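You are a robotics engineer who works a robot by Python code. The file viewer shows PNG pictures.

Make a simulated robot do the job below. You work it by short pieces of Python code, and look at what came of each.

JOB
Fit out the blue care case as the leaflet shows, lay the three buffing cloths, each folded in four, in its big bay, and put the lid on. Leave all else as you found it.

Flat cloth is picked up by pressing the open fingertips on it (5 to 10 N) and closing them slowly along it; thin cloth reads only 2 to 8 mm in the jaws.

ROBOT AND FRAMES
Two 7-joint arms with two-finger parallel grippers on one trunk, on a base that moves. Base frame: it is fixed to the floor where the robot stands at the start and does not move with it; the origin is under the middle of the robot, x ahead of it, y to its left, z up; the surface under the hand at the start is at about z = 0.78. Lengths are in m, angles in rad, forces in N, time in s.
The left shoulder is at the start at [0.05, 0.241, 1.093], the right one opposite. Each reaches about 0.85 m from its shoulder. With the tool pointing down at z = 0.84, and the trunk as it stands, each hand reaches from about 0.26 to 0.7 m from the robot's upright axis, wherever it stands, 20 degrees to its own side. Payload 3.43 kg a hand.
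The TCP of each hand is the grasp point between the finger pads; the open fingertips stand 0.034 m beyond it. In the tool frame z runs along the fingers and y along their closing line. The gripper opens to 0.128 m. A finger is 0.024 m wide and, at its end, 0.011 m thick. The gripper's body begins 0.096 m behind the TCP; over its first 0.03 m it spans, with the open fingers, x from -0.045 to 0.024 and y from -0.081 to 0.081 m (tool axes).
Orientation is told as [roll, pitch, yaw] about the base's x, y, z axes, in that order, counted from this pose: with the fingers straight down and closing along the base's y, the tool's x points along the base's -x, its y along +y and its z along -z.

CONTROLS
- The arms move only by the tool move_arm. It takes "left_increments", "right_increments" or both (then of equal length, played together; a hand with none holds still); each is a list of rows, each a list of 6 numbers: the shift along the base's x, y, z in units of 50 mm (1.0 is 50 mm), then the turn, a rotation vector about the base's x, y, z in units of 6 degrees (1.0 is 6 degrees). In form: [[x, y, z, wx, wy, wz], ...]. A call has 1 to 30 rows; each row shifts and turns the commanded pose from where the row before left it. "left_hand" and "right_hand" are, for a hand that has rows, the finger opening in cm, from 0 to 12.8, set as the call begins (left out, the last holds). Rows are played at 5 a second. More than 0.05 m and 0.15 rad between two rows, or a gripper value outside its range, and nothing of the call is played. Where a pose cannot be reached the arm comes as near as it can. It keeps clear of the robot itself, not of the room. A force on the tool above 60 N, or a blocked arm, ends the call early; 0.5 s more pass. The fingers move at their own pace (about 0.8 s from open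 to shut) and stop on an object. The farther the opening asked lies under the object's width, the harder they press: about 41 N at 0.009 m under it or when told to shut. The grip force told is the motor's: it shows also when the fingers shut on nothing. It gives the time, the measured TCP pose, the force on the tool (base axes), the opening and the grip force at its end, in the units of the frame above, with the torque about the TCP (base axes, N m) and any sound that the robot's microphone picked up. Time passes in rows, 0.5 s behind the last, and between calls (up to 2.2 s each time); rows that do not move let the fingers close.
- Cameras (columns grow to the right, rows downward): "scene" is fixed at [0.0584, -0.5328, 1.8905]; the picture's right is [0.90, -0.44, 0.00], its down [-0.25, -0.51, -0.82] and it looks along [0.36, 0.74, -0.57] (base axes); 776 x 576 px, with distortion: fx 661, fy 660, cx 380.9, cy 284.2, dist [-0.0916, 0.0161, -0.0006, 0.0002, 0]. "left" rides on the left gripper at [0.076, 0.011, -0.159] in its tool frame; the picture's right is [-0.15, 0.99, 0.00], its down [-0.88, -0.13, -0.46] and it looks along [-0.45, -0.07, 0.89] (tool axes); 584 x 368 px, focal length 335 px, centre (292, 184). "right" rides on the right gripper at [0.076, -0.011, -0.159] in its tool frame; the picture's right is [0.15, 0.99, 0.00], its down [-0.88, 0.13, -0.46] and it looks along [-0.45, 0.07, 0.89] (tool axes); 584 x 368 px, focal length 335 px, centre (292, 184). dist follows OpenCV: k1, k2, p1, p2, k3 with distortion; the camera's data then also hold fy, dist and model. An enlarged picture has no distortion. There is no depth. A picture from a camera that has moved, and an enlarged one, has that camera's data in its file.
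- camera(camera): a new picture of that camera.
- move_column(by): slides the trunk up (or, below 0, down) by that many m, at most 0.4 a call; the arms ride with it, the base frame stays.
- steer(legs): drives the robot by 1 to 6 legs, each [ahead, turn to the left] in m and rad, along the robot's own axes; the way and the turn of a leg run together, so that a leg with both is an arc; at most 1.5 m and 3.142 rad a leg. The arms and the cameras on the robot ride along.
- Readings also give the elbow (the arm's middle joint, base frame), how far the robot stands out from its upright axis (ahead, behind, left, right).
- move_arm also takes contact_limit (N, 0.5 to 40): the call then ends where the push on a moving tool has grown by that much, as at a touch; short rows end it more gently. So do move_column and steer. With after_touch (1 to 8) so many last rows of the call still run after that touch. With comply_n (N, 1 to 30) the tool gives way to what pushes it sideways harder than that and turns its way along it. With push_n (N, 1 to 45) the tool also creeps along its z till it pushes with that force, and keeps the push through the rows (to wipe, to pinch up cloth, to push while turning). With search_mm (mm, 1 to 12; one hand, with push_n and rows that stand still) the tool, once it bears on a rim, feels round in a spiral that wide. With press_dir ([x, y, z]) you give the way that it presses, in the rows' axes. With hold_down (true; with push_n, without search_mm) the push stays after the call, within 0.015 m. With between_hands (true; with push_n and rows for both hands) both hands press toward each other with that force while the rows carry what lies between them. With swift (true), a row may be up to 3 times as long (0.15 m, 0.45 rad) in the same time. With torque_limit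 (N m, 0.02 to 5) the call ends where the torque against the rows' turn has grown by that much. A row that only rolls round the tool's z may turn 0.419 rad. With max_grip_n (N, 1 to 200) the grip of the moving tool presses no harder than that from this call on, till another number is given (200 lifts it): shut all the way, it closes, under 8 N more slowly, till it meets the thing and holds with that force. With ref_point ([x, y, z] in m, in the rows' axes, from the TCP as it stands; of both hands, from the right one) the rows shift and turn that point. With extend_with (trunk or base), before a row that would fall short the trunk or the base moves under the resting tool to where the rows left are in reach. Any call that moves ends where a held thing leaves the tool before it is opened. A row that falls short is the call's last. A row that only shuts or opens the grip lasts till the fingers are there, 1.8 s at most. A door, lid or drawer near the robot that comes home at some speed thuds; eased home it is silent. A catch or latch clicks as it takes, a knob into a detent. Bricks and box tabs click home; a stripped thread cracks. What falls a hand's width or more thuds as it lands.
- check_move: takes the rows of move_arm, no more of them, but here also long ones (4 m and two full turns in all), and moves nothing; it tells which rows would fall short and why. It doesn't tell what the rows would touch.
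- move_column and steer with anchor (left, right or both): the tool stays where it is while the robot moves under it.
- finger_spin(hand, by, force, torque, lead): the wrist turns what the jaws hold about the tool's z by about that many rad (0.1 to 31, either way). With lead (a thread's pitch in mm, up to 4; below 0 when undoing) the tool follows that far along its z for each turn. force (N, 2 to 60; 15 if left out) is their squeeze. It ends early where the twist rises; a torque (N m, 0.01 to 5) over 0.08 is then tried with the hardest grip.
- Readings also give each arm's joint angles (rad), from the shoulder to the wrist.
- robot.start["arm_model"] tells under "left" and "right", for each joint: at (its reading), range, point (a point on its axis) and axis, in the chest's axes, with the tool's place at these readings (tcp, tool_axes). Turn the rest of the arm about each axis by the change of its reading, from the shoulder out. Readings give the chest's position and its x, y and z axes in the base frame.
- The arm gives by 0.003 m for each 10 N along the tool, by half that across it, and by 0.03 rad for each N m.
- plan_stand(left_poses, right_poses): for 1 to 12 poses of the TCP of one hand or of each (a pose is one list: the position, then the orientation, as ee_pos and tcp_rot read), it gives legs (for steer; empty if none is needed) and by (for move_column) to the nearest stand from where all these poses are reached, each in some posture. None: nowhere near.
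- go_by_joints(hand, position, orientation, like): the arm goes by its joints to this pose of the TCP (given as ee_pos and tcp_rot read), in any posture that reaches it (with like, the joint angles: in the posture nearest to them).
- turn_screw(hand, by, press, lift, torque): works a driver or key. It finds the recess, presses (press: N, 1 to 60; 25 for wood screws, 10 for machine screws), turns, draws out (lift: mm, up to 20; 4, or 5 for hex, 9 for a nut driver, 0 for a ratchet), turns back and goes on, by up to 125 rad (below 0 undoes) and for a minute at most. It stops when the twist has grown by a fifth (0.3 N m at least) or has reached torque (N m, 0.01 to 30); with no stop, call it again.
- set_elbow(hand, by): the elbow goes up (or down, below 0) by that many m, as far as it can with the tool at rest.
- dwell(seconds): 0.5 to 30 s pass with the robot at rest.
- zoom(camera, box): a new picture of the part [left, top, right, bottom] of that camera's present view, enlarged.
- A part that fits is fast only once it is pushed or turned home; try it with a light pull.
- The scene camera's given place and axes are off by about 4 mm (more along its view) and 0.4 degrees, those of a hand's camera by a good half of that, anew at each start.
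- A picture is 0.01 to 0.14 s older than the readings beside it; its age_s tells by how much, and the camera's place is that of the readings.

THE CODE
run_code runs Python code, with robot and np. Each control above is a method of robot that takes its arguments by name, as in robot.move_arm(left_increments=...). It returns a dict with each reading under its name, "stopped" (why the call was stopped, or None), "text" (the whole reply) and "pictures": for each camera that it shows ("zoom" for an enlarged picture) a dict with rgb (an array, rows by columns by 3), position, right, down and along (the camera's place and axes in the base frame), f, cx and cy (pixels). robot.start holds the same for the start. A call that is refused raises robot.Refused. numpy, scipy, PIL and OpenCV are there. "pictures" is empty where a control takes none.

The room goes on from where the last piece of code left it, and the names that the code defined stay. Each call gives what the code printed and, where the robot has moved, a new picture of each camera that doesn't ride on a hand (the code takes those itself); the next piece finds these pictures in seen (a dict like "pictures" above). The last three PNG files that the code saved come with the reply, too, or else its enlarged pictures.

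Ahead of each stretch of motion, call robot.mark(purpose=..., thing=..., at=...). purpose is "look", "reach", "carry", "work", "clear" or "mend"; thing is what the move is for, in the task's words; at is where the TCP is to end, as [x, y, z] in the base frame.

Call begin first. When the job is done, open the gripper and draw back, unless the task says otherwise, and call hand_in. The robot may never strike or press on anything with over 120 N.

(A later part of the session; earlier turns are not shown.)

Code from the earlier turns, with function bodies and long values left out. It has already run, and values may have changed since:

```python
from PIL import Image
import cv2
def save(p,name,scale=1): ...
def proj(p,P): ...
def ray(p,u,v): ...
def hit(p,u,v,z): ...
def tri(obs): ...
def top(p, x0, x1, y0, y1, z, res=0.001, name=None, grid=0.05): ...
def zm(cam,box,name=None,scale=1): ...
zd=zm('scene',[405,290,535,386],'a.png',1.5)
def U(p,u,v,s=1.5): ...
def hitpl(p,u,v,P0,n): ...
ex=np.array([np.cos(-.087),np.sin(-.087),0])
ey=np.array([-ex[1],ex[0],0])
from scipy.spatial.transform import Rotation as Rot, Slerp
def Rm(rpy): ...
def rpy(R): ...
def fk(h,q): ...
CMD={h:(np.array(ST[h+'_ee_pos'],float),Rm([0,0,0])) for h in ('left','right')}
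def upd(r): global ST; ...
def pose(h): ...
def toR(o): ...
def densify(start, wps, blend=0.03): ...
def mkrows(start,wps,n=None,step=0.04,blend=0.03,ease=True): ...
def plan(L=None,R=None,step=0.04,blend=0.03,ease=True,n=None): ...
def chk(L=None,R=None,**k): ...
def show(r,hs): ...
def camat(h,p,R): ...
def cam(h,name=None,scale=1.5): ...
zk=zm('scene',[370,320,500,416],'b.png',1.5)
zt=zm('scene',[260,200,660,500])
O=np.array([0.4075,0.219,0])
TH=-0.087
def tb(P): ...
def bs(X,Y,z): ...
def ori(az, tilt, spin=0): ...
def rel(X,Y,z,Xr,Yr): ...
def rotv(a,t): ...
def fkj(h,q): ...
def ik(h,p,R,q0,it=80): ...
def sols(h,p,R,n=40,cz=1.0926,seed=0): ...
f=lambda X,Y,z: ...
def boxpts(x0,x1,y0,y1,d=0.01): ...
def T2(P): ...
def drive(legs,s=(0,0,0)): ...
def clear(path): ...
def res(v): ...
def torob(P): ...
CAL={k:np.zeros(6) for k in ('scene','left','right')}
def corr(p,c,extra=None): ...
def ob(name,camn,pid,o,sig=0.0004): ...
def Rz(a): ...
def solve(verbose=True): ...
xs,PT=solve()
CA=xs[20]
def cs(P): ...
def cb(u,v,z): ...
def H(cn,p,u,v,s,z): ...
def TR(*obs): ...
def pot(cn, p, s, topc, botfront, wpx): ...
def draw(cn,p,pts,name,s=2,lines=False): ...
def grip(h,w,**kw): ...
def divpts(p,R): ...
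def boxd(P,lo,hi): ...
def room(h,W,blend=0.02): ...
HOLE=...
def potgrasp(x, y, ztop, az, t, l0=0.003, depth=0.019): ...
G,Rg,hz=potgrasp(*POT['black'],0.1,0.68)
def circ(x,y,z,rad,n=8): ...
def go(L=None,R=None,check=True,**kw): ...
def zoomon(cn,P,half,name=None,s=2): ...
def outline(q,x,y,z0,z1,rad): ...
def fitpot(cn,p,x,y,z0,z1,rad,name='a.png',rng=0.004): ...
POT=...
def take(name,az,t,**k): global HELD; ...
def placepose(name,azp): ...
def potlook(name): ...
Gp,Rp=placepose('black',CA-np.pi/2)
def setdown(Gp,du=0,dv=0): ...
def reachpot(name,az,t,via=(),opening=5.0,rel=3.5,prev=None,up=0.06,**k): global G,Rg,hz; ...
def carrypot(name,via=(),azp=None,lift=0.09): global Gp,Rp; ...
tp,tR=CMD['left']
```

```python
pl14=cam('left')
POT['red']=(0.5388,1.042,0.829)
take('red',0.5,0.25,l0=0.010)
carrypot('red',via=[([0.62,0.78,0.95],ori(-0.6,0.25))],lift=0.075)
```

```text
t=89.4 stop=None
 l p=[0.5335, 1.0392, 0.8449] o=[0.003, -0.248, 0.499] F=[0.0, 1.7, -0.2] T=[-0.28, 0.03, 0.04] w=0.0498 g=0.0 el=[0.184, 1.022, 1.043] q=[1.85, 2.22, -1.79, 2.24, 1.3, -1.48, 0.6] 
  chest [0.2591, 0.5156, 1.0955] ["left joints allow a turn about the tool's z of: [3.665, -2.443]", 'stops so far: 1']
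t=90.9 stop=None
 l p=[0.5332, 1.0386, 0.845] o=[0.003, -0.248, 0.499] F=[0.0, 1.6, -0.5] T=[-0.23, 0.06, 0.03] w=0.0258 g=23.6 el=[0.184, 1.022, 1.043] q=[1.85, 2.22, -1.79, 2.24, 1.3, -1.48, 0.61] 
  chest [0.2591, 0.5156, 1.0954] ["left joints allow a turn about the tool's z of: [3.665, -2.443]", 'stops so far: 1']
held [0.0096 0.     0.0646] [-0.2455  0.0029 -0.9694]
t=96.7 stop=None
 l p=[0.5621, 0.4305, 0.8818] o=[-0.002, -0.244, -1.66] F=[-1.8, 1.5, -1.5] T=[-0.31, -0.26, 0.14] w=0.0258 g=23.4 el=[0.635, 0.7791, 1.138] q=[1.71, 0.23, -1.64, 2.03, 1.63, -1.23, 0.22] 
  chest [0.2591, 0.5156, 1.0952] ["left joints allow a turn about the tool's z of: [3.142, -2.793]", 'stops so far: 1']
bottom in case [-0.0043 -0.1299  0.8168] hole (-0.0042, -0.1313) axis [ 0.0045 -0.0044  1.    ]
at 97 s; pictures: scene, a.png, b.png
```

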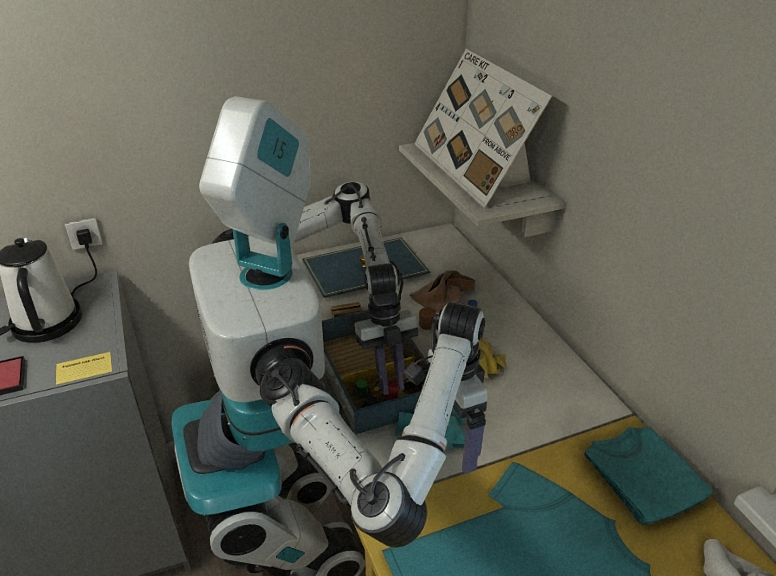

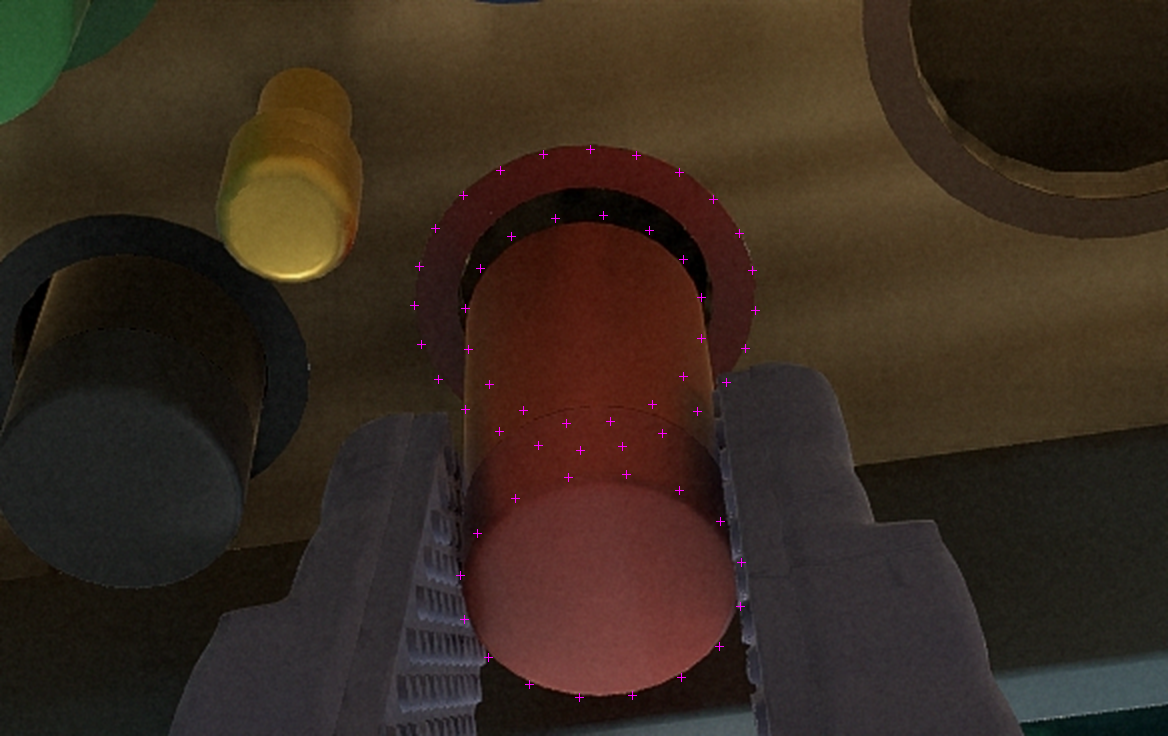

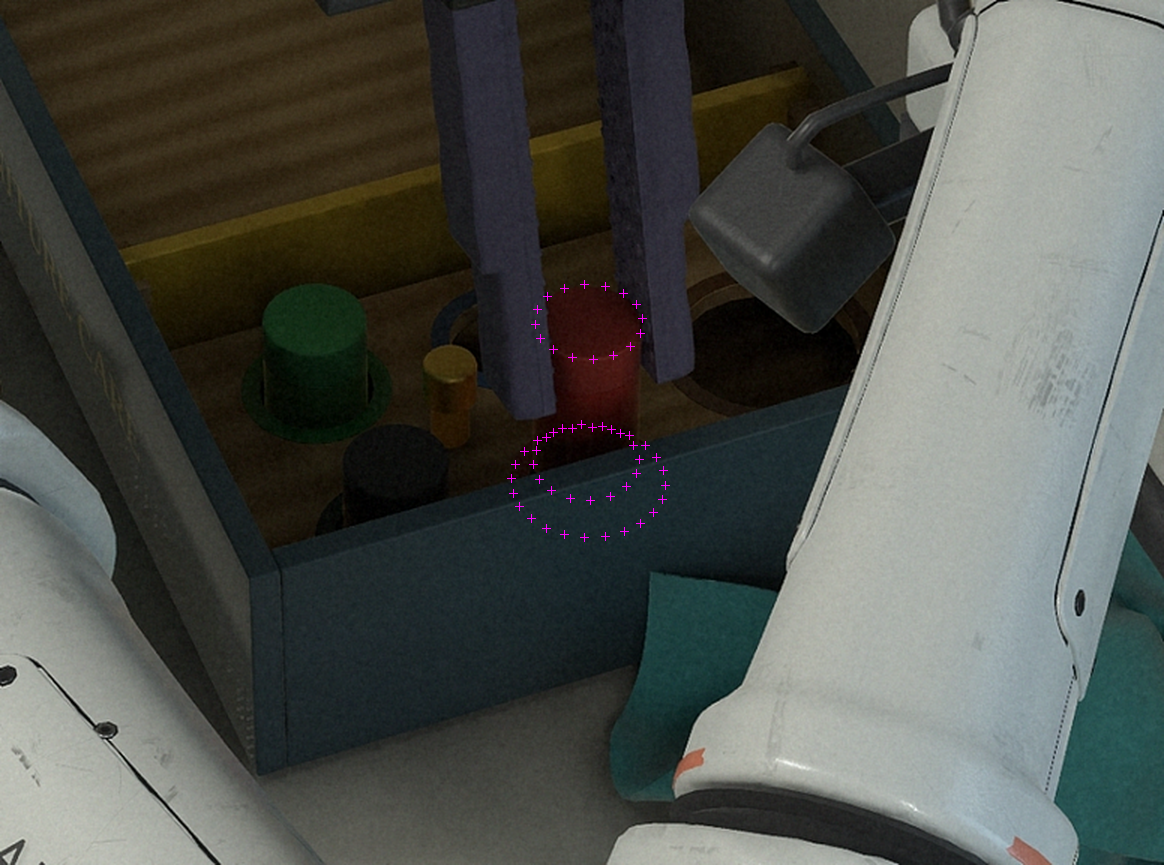

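```python
B=setdown(Gp,0.0,0.0004)
if B[2]<0.79: reachpot('blue',-0.4,0.58,via=[([0.72,0.55,0.92],ori(-1.0,0.5))],prev='red',l0=0.006)
```

```text
t=98.8 stop=stopped in row 7 (left hand): the force on the tool changed by as much as was asked; the commanded pose now lies on the row's line, as far along as the tool got
 l p=[0.5626, 0.4306, 0.853] o=[-0.002, -0.246, -1.658] F=[0.6, 2.4, -0.8] T=[-0.42, 0.22, 0.22] w=0.0258 g=23.3 el=[0.636, 0.777, 1.125] q=[1.68, 0.22, -1.71, 2.02, 1.56, -1.18, 0.22] 
  chest [0.259, 0.5156, 1.0944] ["left joints allow a turn about the tool's z of: [3.142, -2.793]", 'stops so far: 1', "stopped in row 7 (left hand): the force on the tool changed by as much as was asked; the commanded pose now lies on the row's line, as far along as the tool got"]
bottom [-0.0038 -0.1299  0.788 ]
every row is in reach {'shelf': 0.032}
t=99.9 stop=None
 l p=[0.5626, 0.4306, 0.853] o=[-0.002, -0.244, -1.658] F=[0.7, 2.2, -1.5] T=[-0.39, 0.2, 0.24] w=0.035 g=0.1 el=[0.636, 0.777, 1.125] q=[1.68, 0.22, -1.71, 2.02, 1.56, -1.18, 0.23] 
  chest [0.2591, 0.5156, 1.0944] ["left joints allow a turn about the tool's z of: [3.142, -2.793]", 'stops so far: 1']
t=101.0 stop=None
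 l p=[0.5624, 0.4306, 0.9132] o=[-0.002, -0.244, -1.658] F=[0.0, -0.7, -0.6] T=[0.05, 0.03, 0.02] w=0.035 g=0.0 el=[0.632, 0.781, 1.153] q=[1.76, 0.24, -1.58, 2.01, 1.71, -1.28, 0.2] 
  chest [0.2591, 0.5156, 1.0944] ["left joints allow a turn about the tool's z of: [3.142, -3.491]", 'stops so far: 1']
t=104.0 stop=None
 l p=[0.8964, 0.654, 0.8768] o=[0.002, -0.579, -0.408] F=[-1.4, 1.0, -1.2] T=[-0.07, -0.35, -0.07] w=0.0498 g=0.0 el=[0.582, 0.932, 1.1] q=[1.6, 0.76, -1.68, 1.61, 1.26, -0.99, 0.63] 
  chest [0.2591, 0.5155, 1.094] ["left joints allow a turn about the tool's z of: [3.665, -2.443]", 'stops so far: 1']
(0.9203, 0.6437, 0.829) (array([0.9208, 0.6426, 0.0132]), np.float64(0.444))
at 104 s; pictures: scene, a.png
```

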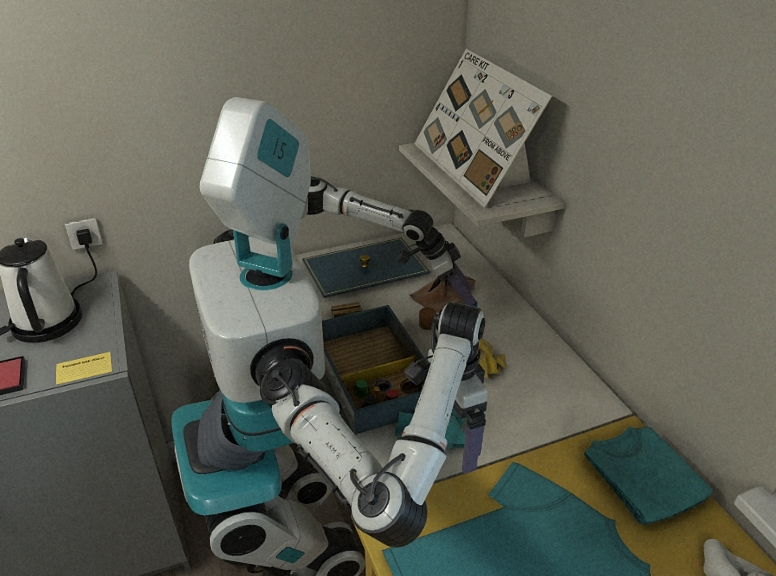

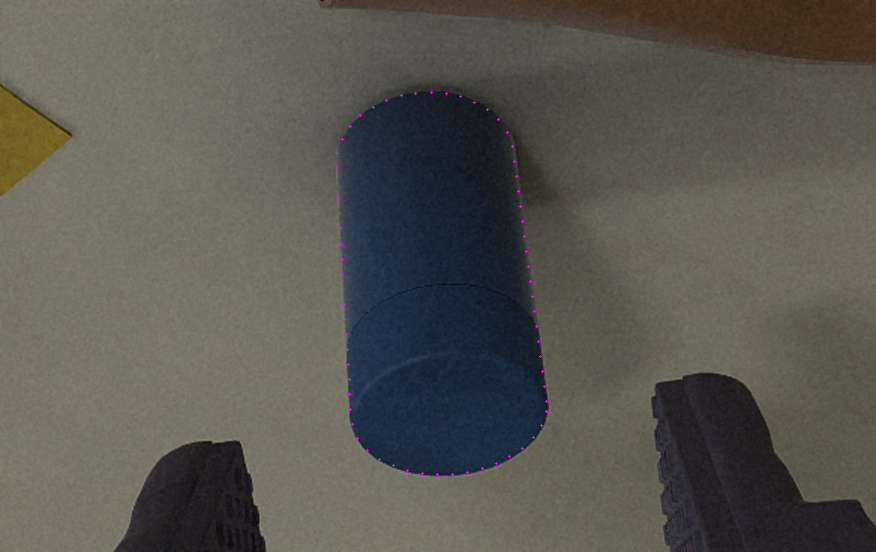

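```python
pl15=cam('left')
POT['blue']=(0.9207,0.6428,0.829)
take('blue',-0.4,0.58,l0=0.006)
G=CMD['left'][0]
carrypot('blue',via=[(G-0.015*hz+[0,0,0.04],None),(G-0.1*hz+[0,-0.04,0.09],ori(-0.6,0.58))],lift=0)
```

```text
t=105.0 stop=None
 l p=[0.9067, 0.6487, 0.8453] o=[0.002, -0.579, -0.4] F=[-1.4, 3.1, -1.0] T=[-0.34, -0.27, -0.01] w=0.0498 g=0.1 el=[0.589, 0.92, 1.089] q=[1.56, 0.72, -1.71, 1.54, 1.22, -0.93, 0.65] 
  chest [0.259, 0.5156, 1.0952] ["left joints allow a turn about the tool's z of: [3.665, -2.443]", 'stops so far: 1']
t=106.4 stop=None
 l p=[0.9067, 0.6486, 0.845] o=[0.002, -0.579, -0.4] F=[-1.5, 3.2, -1.1] T=[-0.39, -0.3, -0.02] w=0.0258 g=23.9 el=[0.589, 0.92, 1.088] q=[1.56, 0.72, -1.71, 1.54, 1.22, -0.93, 0.65] 
  chest [0.2591, 0.5156, 1.0952] ["left joints allow a turn about the tool's z of: [3.665, -2.443]", 'stops so far: 1']
held [0.0229 0.     0.0627] [-0.5472  0.0017 -0.837 ]
t=110.2 stop=None
 l p=[0.5665, 0.4947, 0.8822] o=[0.002, -0.585, -1.662] F=[0.0, 1.5, -2.3] T=[-0.35, 0.08, 0.21] w=0.0258 g=23.9 el=[0.587, 0.924, 1.096] q=[1.58, 0.73, -1.64, 2.32, 1.53, -0.93, 0.01] 
  chest [0.2591, 0.5156, 1.094] ["left joints allow a turn about the tool's z of: [2.967, -2.967]", 'stops so far: 1']
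bottom in case [-0.0053 -0.0748  0.8173] hole (-0.0042, -0.0747) axis [0.0005 0.006  1.    ]
at 110 s; pictures: scene, a.png, b.png
```

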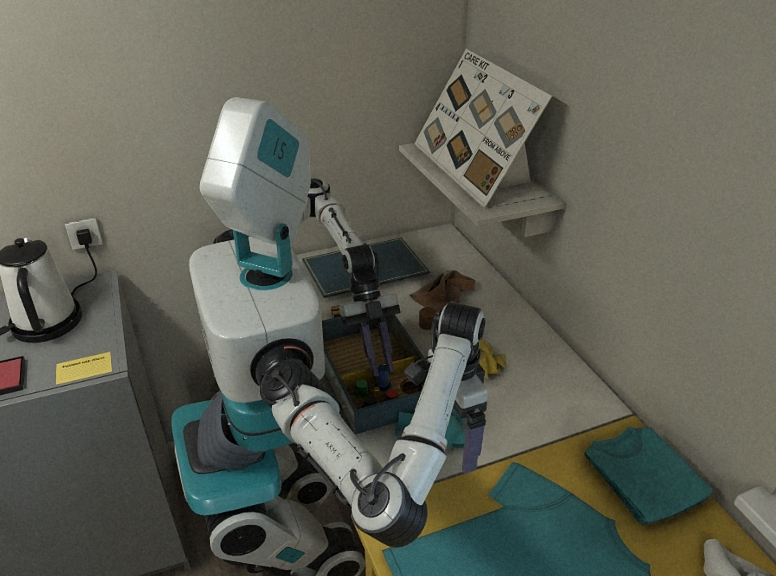

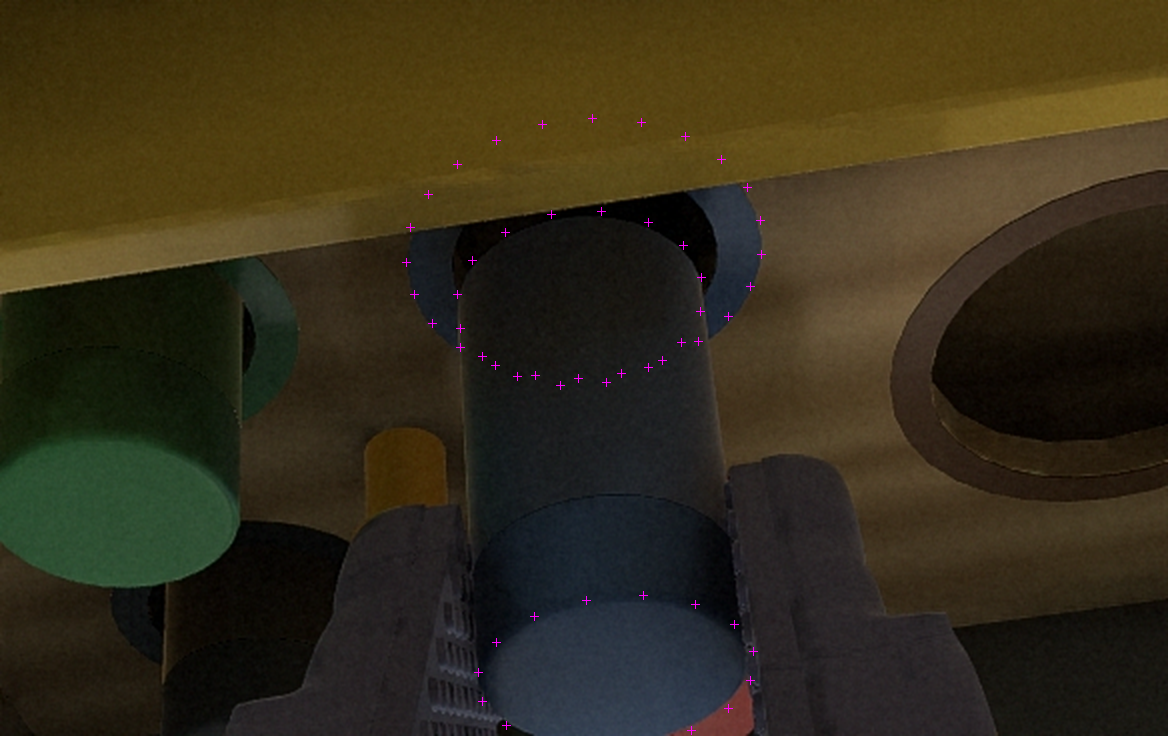

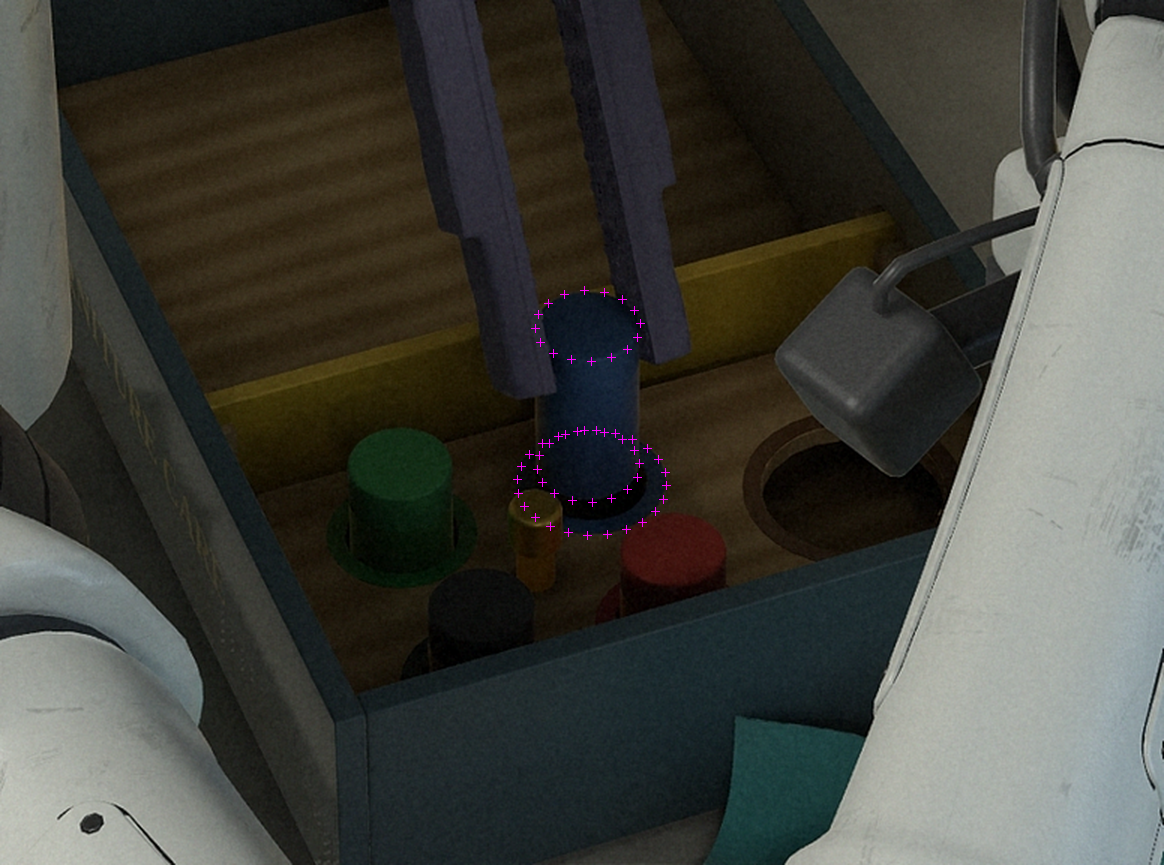

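```python
B=setdown(Gp,0.0007,0.0003)
if B[2]<0.79: reachpot('brown',-0.35,0.2,via=[],prev='blue',opening=7.0,l0=0.011,depth=0.016)
```

```text
t=112.4 stop=stopped in row 7 (left hand): the force on the tool changed by as much as was asked; the commanded pose now lies on the row's line, as far along as the tool got
 l p=[0.568, 0.4947, 0.8531] o=[0.002, -0.583, -1.662] F=[-2.4, 1.6, -1.6] T=[-0.29, -0.35, 0.49] w=0.0258 g=23.8 el=[0.587, 0.923, 1.082] q=[1.53, 0.73, -1.7, 2.3, 1.44, -0.89, 0.0] 
  chest [0.2591, 0.5156, 1.0943] ["left joints allow a turn about the tool's z of: [2.967, -2.967]", 'stops so far: 1', "stopped in row 7 (left hand): the force on the tool changed by as much as was asked; the commanded pose now lies on the row's line, as far along as the tool got"]
bottom [-0.0038 -0.0746  0.7882]
every row is in reach {'shelf': 0.057}
t=112.9 stop=None
 l p=[0.568, 0.4948, 0.853] o=[0.002, -0.583, -1.662] F=[-2.7, 1.4, -1.9] T=[-0.21, -0.37, 0.49] w=0.0347 g=0.1 el=[0.587, 0.923, 1.082] q=[1.53, 0.73, -1.7, 2.3, 1.44, -0.89, 0.0] 
  chest [0.2591, 0.5156, 1.0943] ["left joints allow a turn about the tool's z of: [2.967, -2.967]", 'stops so far: 1']
t=113.9 stop=None
 l p=[0.5672, 0.4953, 0.913] o=[0.003, -0.581, -1.662] F=[-0.8, 2.4, -1.4] T=[-0.41, -0.2, 0.12] w=0.0347 g=0.0 el=[0.586, 0.925, 1.112] q=[1.64, 0.74, -1.58, 2.32, 1.63, -0.98, 0.0] 
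  chest [0.259, 0.5156, 1.0943] ["left joints allow a turn about the tool's z of: [2.967, -2.967]", 'stops so far: 1']
t=117.1 stop=None
 l p=[0.7855, 0.6722, 0.8767] o=[0.002, -0.201, -0.349] F=[-1.3, 1.4, -0.7] T=[-0.29, -0.18, 0.12] w=0.0697 g=0.0 el=[0.575, 0.937, 1.134] q=[1.76, 0.78, -1.78, 1.77, 1.56, -1.32, 0.72] 
  chest [0.2591, 0.5156, 1.0943] ["left joints allow a turn about the tool's z of: [3.665, -2.269]", 'stops so far: 1']
(0.7946, 0.6675, 0.823) (array([0.7948, 0.6672, 0.0228]), np.float64(0.415))
at 117 s; pictures: scene, a.png
```

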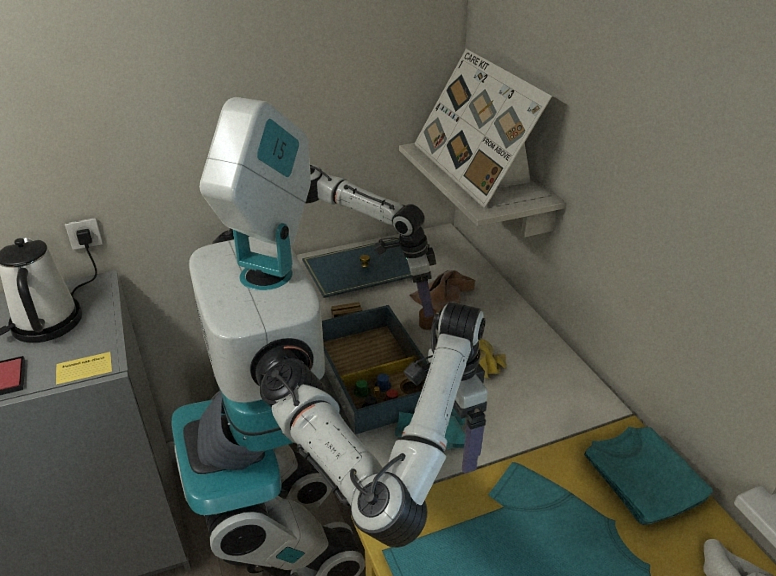

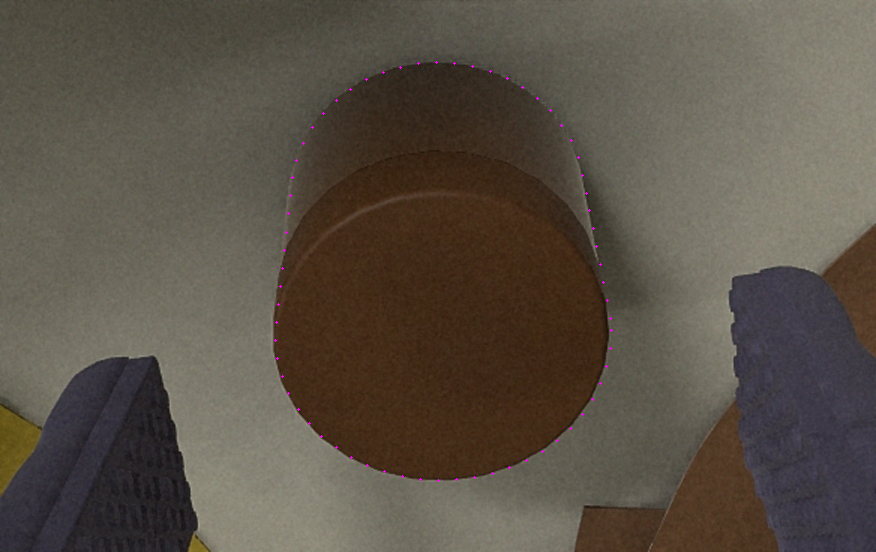

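```python
pl16=cam('left','c.png',2)
POT['brown']=(0.7947,0.6673,0.823)
take('brown',-0.35,0.2,l0=0.011,depth=0.016)
carrypot('brown',azp=-0.25,lift=0.095)
```

```text
t=118.1 stop=None
 l p=[0.7886, 0.6708, 0.8417] o=[0.0, -0.201, -0.349] F=[-0.7, 1.7, -2.3] T=[-0.17, -0.21, 0.14] w=0.0697 g=0.2 el=[0.579, 0.934, 1.118] q=[1.69, 0.77, -1.8, 1.75, 1.5, -1.26, 0.73] 
  chest [0.2591, 0.5156, 1.0942] ["left joints allow a turn about the tool's z of: [3.665, -2.269]", 'stops so far: 1']
t=119.6 stop=None
 l p=[0.7889, 0.6707, 0.8417] o=[0.0, -0.201, -0.349] F=[-2.4, 1.5, -1.7] T=[-0.08, -0.53, 0.06] w=0.0451 g=21.9 el=[0.579, 0.9329, 1.118] q=[1.69, 0.77, -1.8, 1.75, 1.5, -1.26, 0.73] 
  chest [0.2591, 0.5156, 1.0942] ["left joints allow a turn about the tool's z of: [3.665, -2.269]", 'stops so far: 1']
held [0.0058 0.     0.0618] [-0.1996  0.     -0.9799]
t=122.7 stop=None
 l p=[0.6203, 0.4477, 0.8786] o=[0.0, -0.197, -0.25] F=[-0.2, 2.0, -1.6] T=[-0.3, -0.1, 0.04] w=0.0451 g=22.0 el=[0.63, 0.749, 1.168] q=[1.83, 0.13, -1.74, 1.92, 1.57, -1.37, 1.61] 
  chest [0.2592, 0.5155, 1.0937] ["left joints allow a turn about the tool's z of: [4.538, -1.396]", 'stops so far: 1']
bottom in case [ 0.0586 -0.1025  0.8169] hole (0.0588, -0.103) axis [ 0.0039 -0.001   1.    ]
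at 123 s; pictures: scene, c.png, a.png, b.png
```

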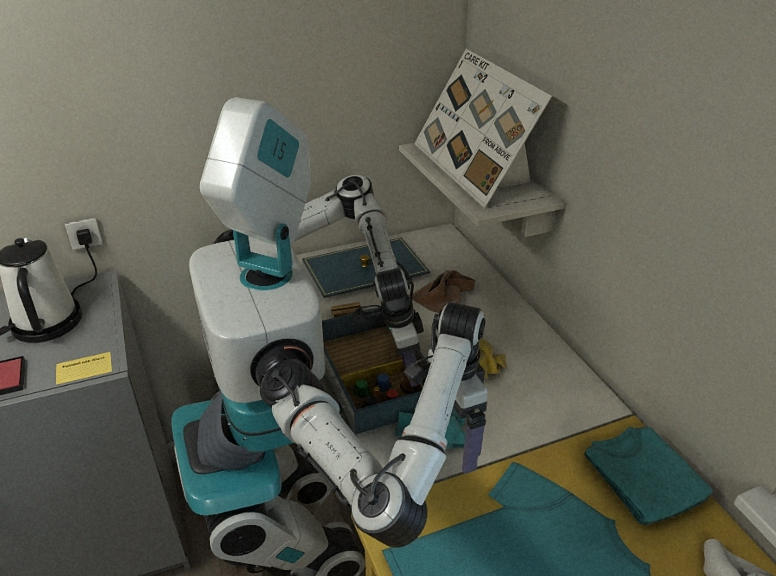

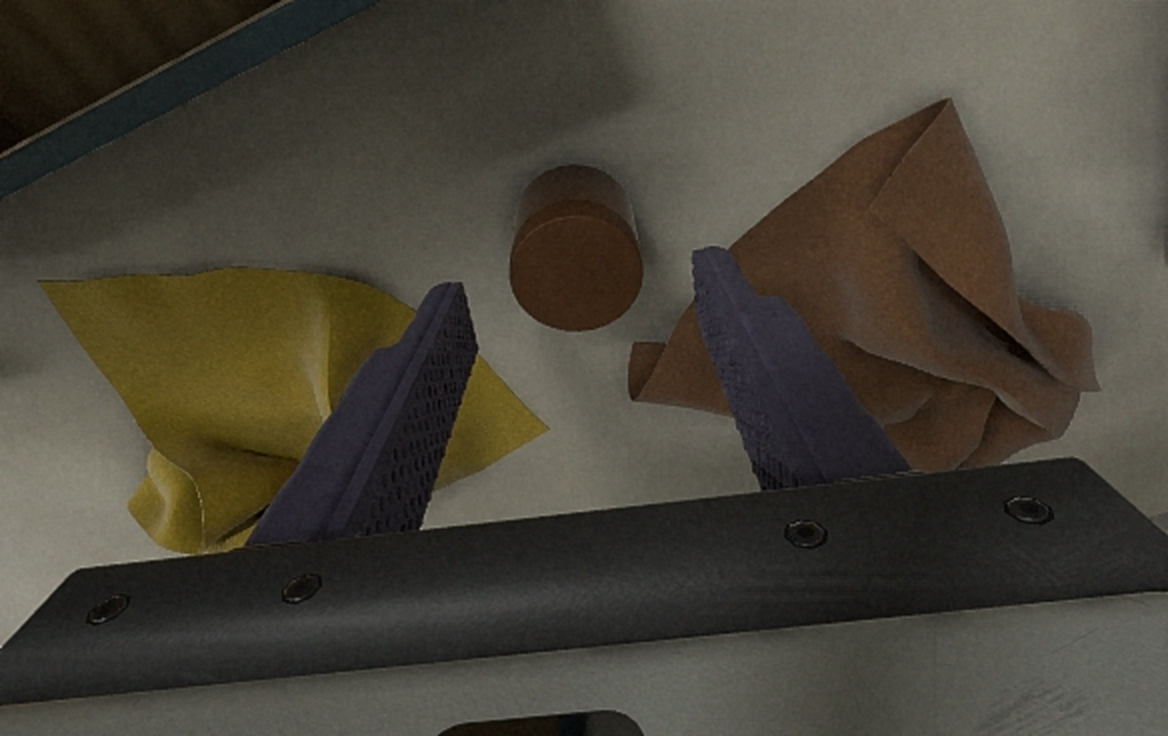

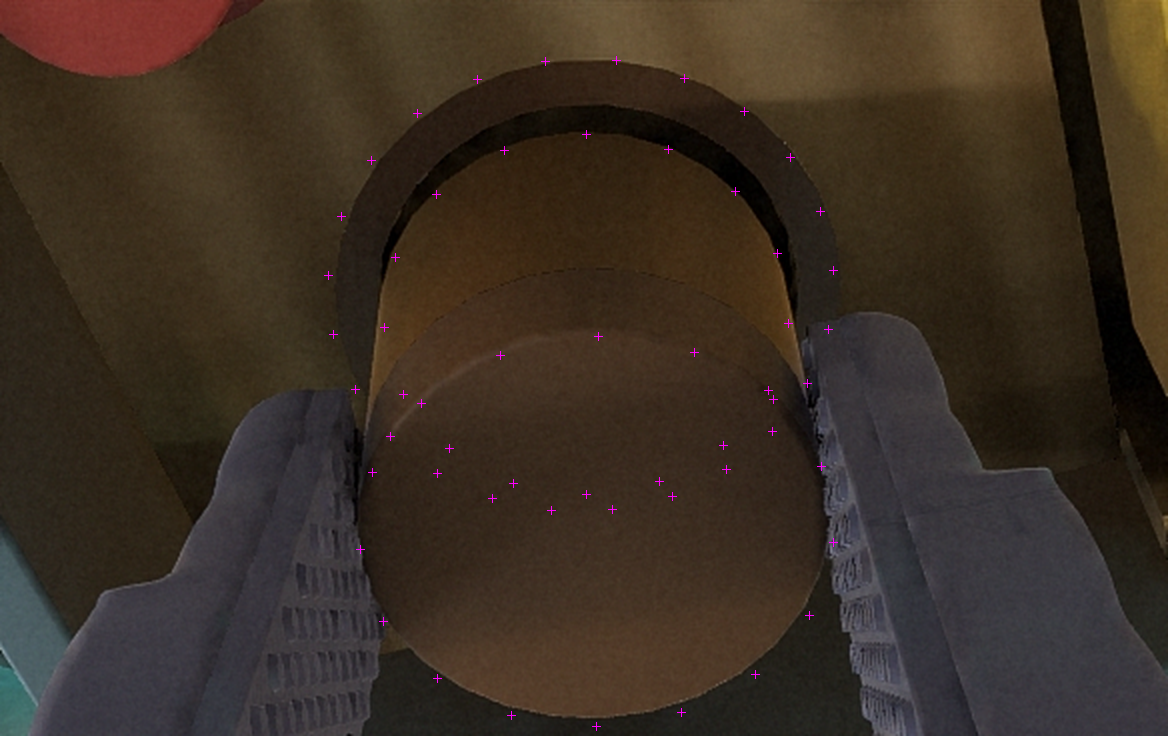

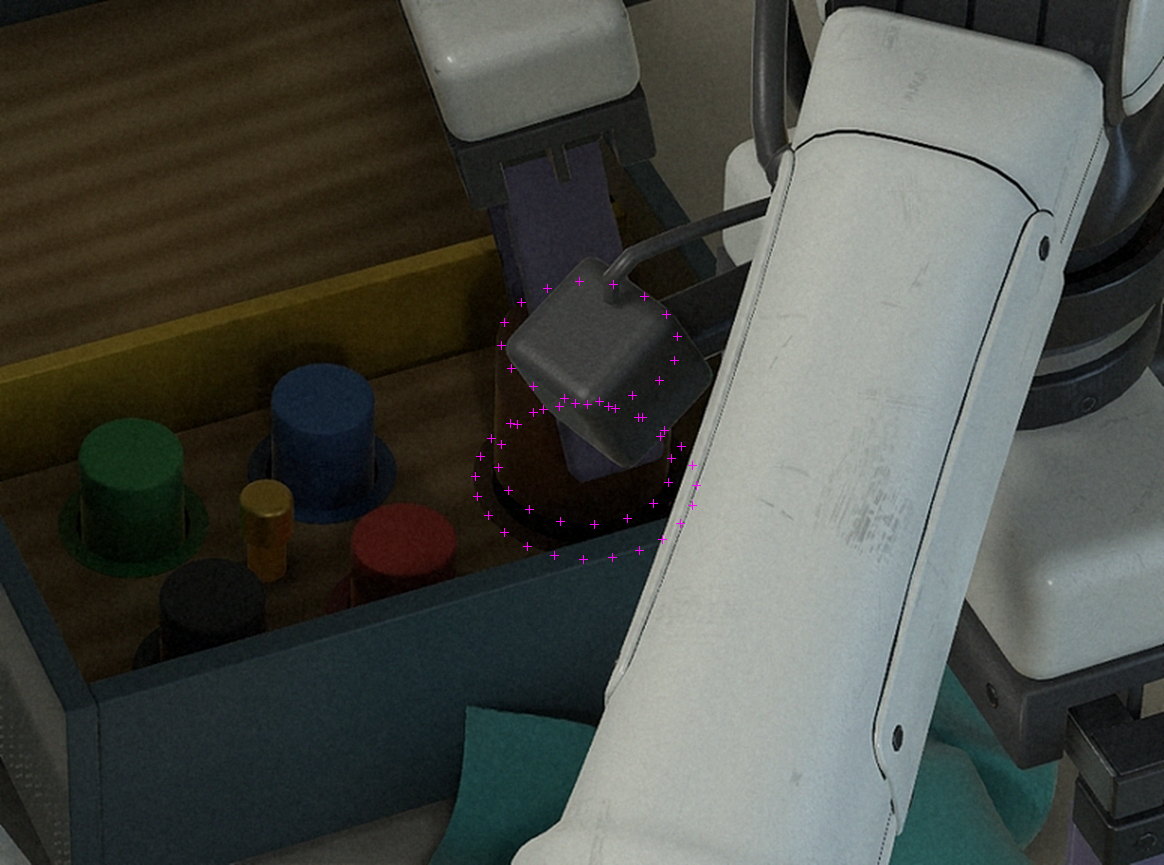

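```python
B=setdown(Gp,0.0004,0.0005)
def ttop(cn,p,X0,X1,Y0,Y1,z,res=0.0006,name=None,grid=0.05,gain=1.4):
    q=corr(p,CAL[cn]); xs_=np.arange(X1,X0,-res); ys=np.arange(Y1,Y0,-res); X,Y=np.meshgrid(xs_,ys,indexing='ij')
    P=O+X.reshape(-1,1)*ex+Y.reshape(-1,1)*ey+[0,0,z]; uv=proj(q,P).astype(np.float32); uv[(P-q['position'])@q['along']<0]=-9
    o=np.clip(cv2.remap(p['rgb'],uv[:,0].reshape(X.shape),uv[:,1].reshape(X.shape),cv2.INTER_CUBIC)*gain,0,255).astype(np.uint8)
    if name:
        o2=o.copy()
        for gx in np.arange(np.ceil(X0/grid)*grid,X1,grid):
            r=int(round((X1-gx)/res)); o2[max(r,0):r+1,::4]=(255,255,255); cv2.putText(o2,'%.2f'%gx,(2,r-2),0,0.4,(255,255,0),1)
        for gy in np.arange(np.ceil(Y0/grid)*grid,Y1,grid):
            c=int(round((Y1-gy)/res)); o2[::4,max(c,0):c+1]=(255,255,255); cv2.putText(o2,'%.2f'%gy,(c+2,12),0,0.4,(255,255,0),1)
        Image.fromarray(o2).save(name)
    return o
ttop('scene',zt,0.0,0.68,-0.05,0.75,0.78,0.0007,'a.png');
print('yellow A',tb(PT['yc']),'B',tb(TR(('scene',zd,571,343,1.5),('left',pl16,550,429,2))[0]))
print('yellow C',tb(H('scene',zd,775,798,1.5,0.79)),'D',tb(H('scene',zd,893,572,1.5,0.79)))
save(pl15,'b.png',1.5)
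```

```text
t=124.8 stop=stopped in row 7 (left hand): the force on the tool changed by as much as was asked; the commanded pose now lies on the row's line, as far along as the tool got
 l p=[0.6207, 0.4487, 0.8497] o=[0.0, -0.199, -0.25] F=[-0.2, 1.8, 0.6] T=[-0.16, -0.13, 0.22] w=0.0451 g=21.8 el=[0.633, 0.746, 1.155] q=[1.78, 0.12, -1.8, 1.92, 1.5, -1.32, 1.64] 
  chest [0.259, 0.5156, 1.0945] ["left joints allow a turn about the tool's z of: [4.538, -1.396]", 'stops so far: 1', "stopped in row 7 (left hand): the force on the tool changed by as much as was asked; the commanded pose now lies on the row's line, as far along as the tool got"]
bottom [ 0.0591 -0.1015  0.788 ]
yellow A [0.283  0.2701 0.7798] B [0.4446 0.4243 0.7796]
yellow C [0.3969 0.2169 0.79  ] D [0.4743 0.2865 0.79  ]
at 125 s; pictures: scene, a.png, b.png
```

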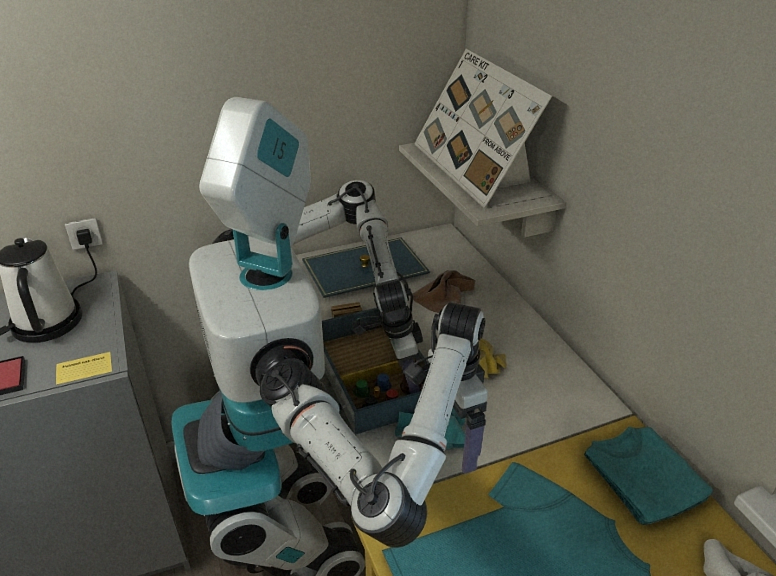

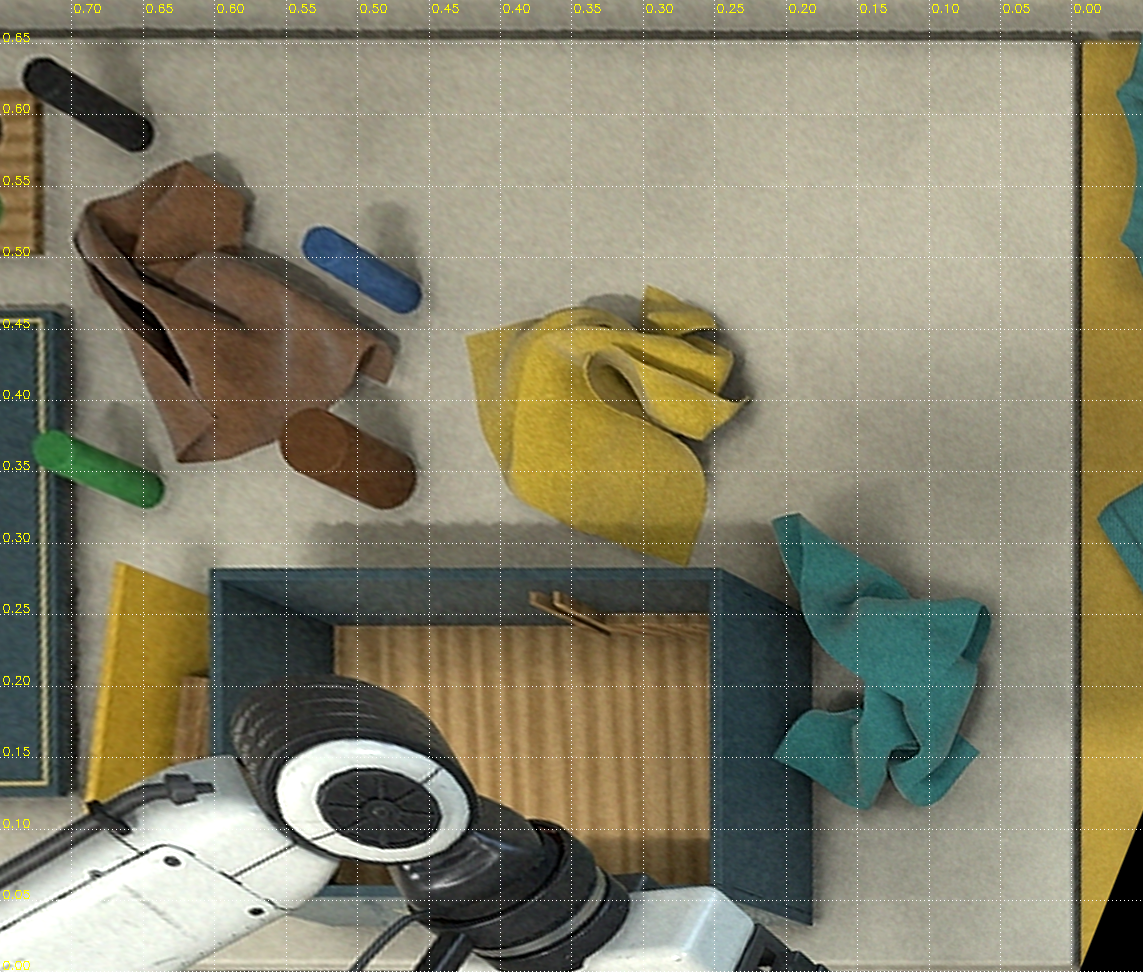

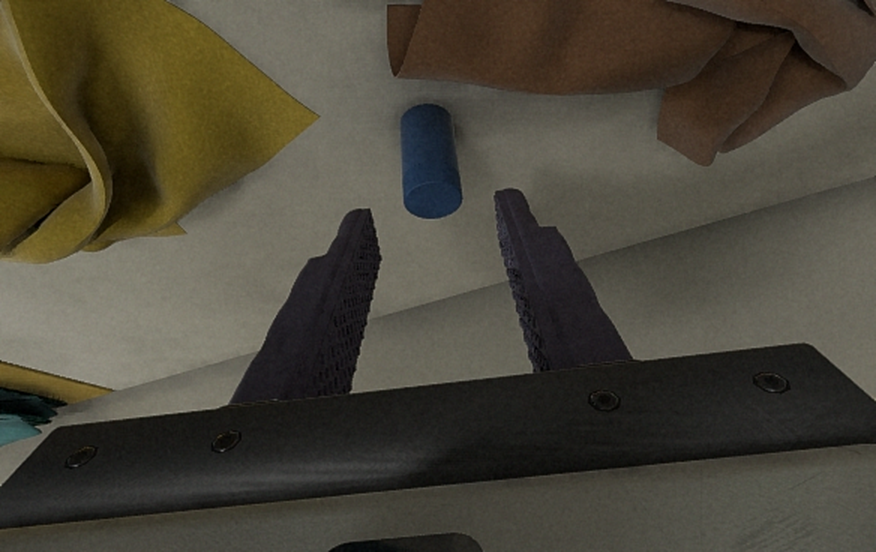

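```python
print('edge bump',tb(TR(('left',pl16,322,277,2),('scene',zd,297,488,1.5))[0]))
print('ridge',tb(TR(('left',pl16,330,410,2),('left',pl15,105,190,1.5))[0]))
o1=ttop('left',pl16,0.24,0.52,0.18,0.48,0.781,0.0005,'a.png',0.02,1.6); o2=ttop('left',pl15,0.24,0.52,0.18,0.48,0.781,0.0005,'b.png',0.02,1.6); o3=ttop('scene',zk,0.24,0.52,0.18,0.48,0.781,0.0005,'c.png',0.02,1.6)
Image.fromarray(np.hstack([np.array(Image.open(n)) for n in ('a.png','b.png','c.png')])).save('d.png')
import os
for n in ('a.png','b.png','c.png'): os.remove(n)
def TO(az,tilt=0,lean=0):
    # table-frame azimuth; tilt about the closing line; lean: fingers swung toward the table's +X
    return Rz(TH)@Rot.from_euler('y',-lean).as_matrix()@ori(az,tilt)
def tip(X,Y,z,R): return (bs(X,Y,z)-0.034*R[:,2],R)
def tipnow(h): p,R=pose(h); return tb(p+0.034*R[:,2])
RL=TO(-2.94,-0.3); RR=TO(-1.92,-0.5)
WL=[(CMD['left'][0]+[0,0,0.07],None),tip(0.33,0.38,0.885,TO(-1.7,-0.1)),tip(0.425,0.40,0.85,RL)]
WR=[tip(0.25,0.12,0.92,TO(-1.2,-0.3)),tip(0.31,0.28,0.86,RR)]
print(chk(L=WL,R=WR),room('left',WL),room('right',WR))
print(chk(L=WL+[tip(0.425,0.40,0.78,RL)],R=WR+[tip(0.31,0.28,0.78,RR)]))
```

```text
edge bump [0.3281 0.381  0.7904]
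ridge [0.3796 0.3652 0.8276]
every row is in reach {'shelf': 0.014} {}
every row is in reach
at 125 s; pictures: scene, d.png
```

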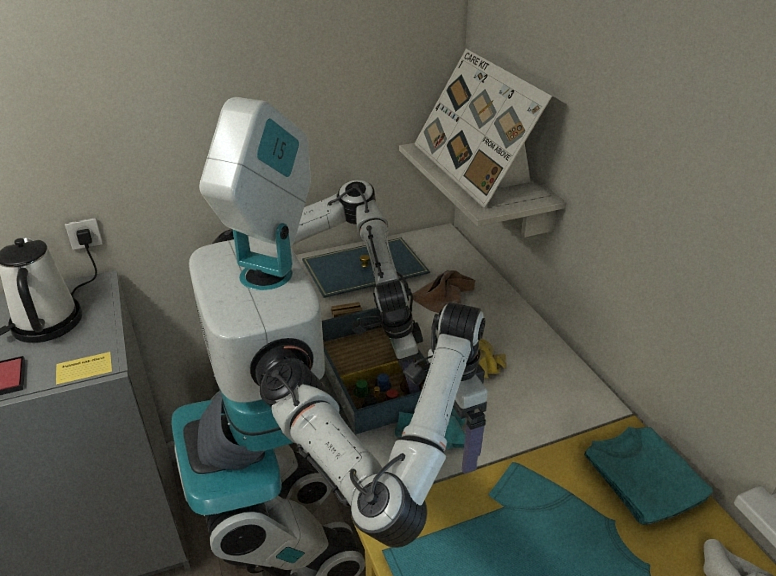

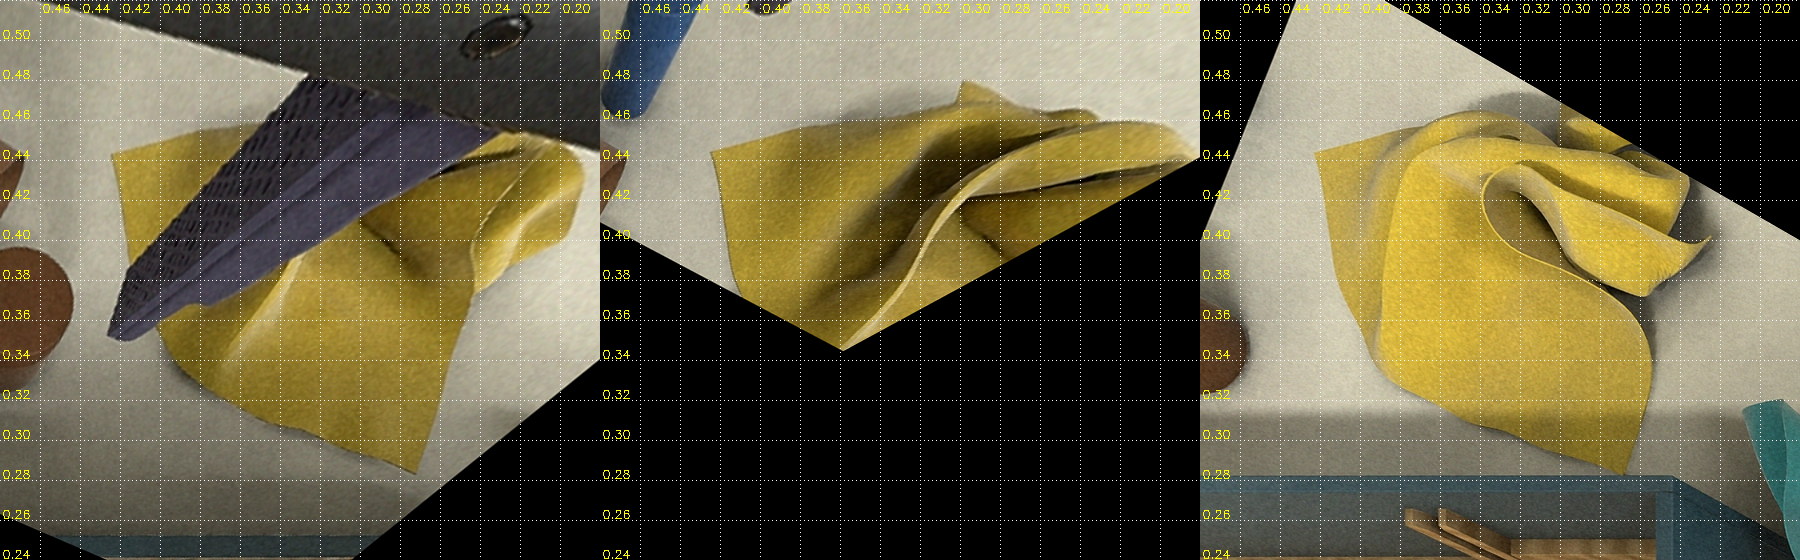

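```python
def low(X,Y,z,R,w=0.010):
    # pose that puts the middle of the fingertips' lowest edge at X,Y,z
    k=np.clip(-R[2,0]/0.15,-1,1); return (bs(X,Y,z)-0.034*R[:,2]-w*k*R[:,0],R)
def lownow(h,w=0.010):
    p,R=pose(h); k=np.clip(-R[2,0]/0.15,-1,1); return tb(p+0.034*R[:,2]+w*k*R[:,0])
RL=TO(-3.03,-0.28); RR=TO(-1.92,-0.42)
PLt=(0.428,0.394); PRt=(0.3145,0.2755)
robot.mark(purpose='clear',thing='brown pot',at=(CMD['left'][0]+[0,0,0.06]).tolist())
grip('left',5.6)
r=go(L=[(CMD['left'][0]+[0,0,0.06],None)],step=0.035)
plk=cam('left','c.png',1.5)
WL=[tip(0.33,0.40,0.875,TO(-1.7,-0.1)),low(*PLt,0.845,RL),low(*PLt,0.825,RL)]
WR=[tip(0.23,0.08,0.93,TO(-1.2,-0.3)),low(*PRt,0.875,RR),low(*PRt,0.83,RR)]
robot.mark(purpose='reach',thing='yellow buffing cloth',at=low(*PLt,0.78,RL)[0].tolist())
r=go(L=WL,R=WR,lh=3.6,rh=3.6,step=0.05,blend=0.02)
def pinchmarks(P,R,w=0.018): return [bs(*P,0.781)+s*w*R[:,1] for s in (-1,1)]+[bs(*P,0.781)+s*(w+0.011)*R[:,1] for s in (-1,1)]
pa=cam('left'); draw('left',pa,pinchmarks(PLt,RL),'a.png'); pb=cam('right'); draw('right',pb,pinchmarks(PRt,RR),'b.png');
```

```text
t=125.6 stop=None
 l p=[0.6207, 0.4488, 0.8496] o=[0.002, -0.197, -0.25] F=[0.0, 1.5, 0.1] T=[-0.12, -0.09, 0.22] w=0.056 g=0.1 el=[0.633, 0.746, 1.156] q=[1.78, 0.12, -1.8, 1.92, 1.5, -1.32, 1.64] 
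  chest [0.2591, 0.5156, 1.0946] ["left joints allow a turn about the tool's z of: [4.538, -1.396]", 'stops so far: 1']
t=126.7 stop=None
 l p=[0.6205, 0.4486, 0.91] o=[0.0, -0.197, -0.25] F=[-1.0, 1.4, -0.8] T=[-0.23, -0.14, 0.11] w=0.056 g=0.0 el=[0.626, 0.753, 1.1829] q=[1.87, 0.14, -1.68, 1.91, 1.63, -1.42, 1.59] 
  chest [0.2591, 0.5156, 1.0946] ["left joints allow a turn about the tool's z of: [4.538, -1.396]", 'stops so far: 1']
Traceback (most recent call last):
  File "code59", line 16, in <module>
    r=go(L=WL,R=WR,lh=3.6,rh=3.6,step=0.05,blend=0.02)
  File "code43", line 10, in go
    if d and min(d.values())<0.008: raise RuntimeError(('room',h,d))
                                    ^^^^^^^^^^^^^^^^^^^^^^^^^^^^^^^^
RuntimeError: ('room', 'left', {'shelf': 0.002})
at 127 s; pictures: scene, c.png
```

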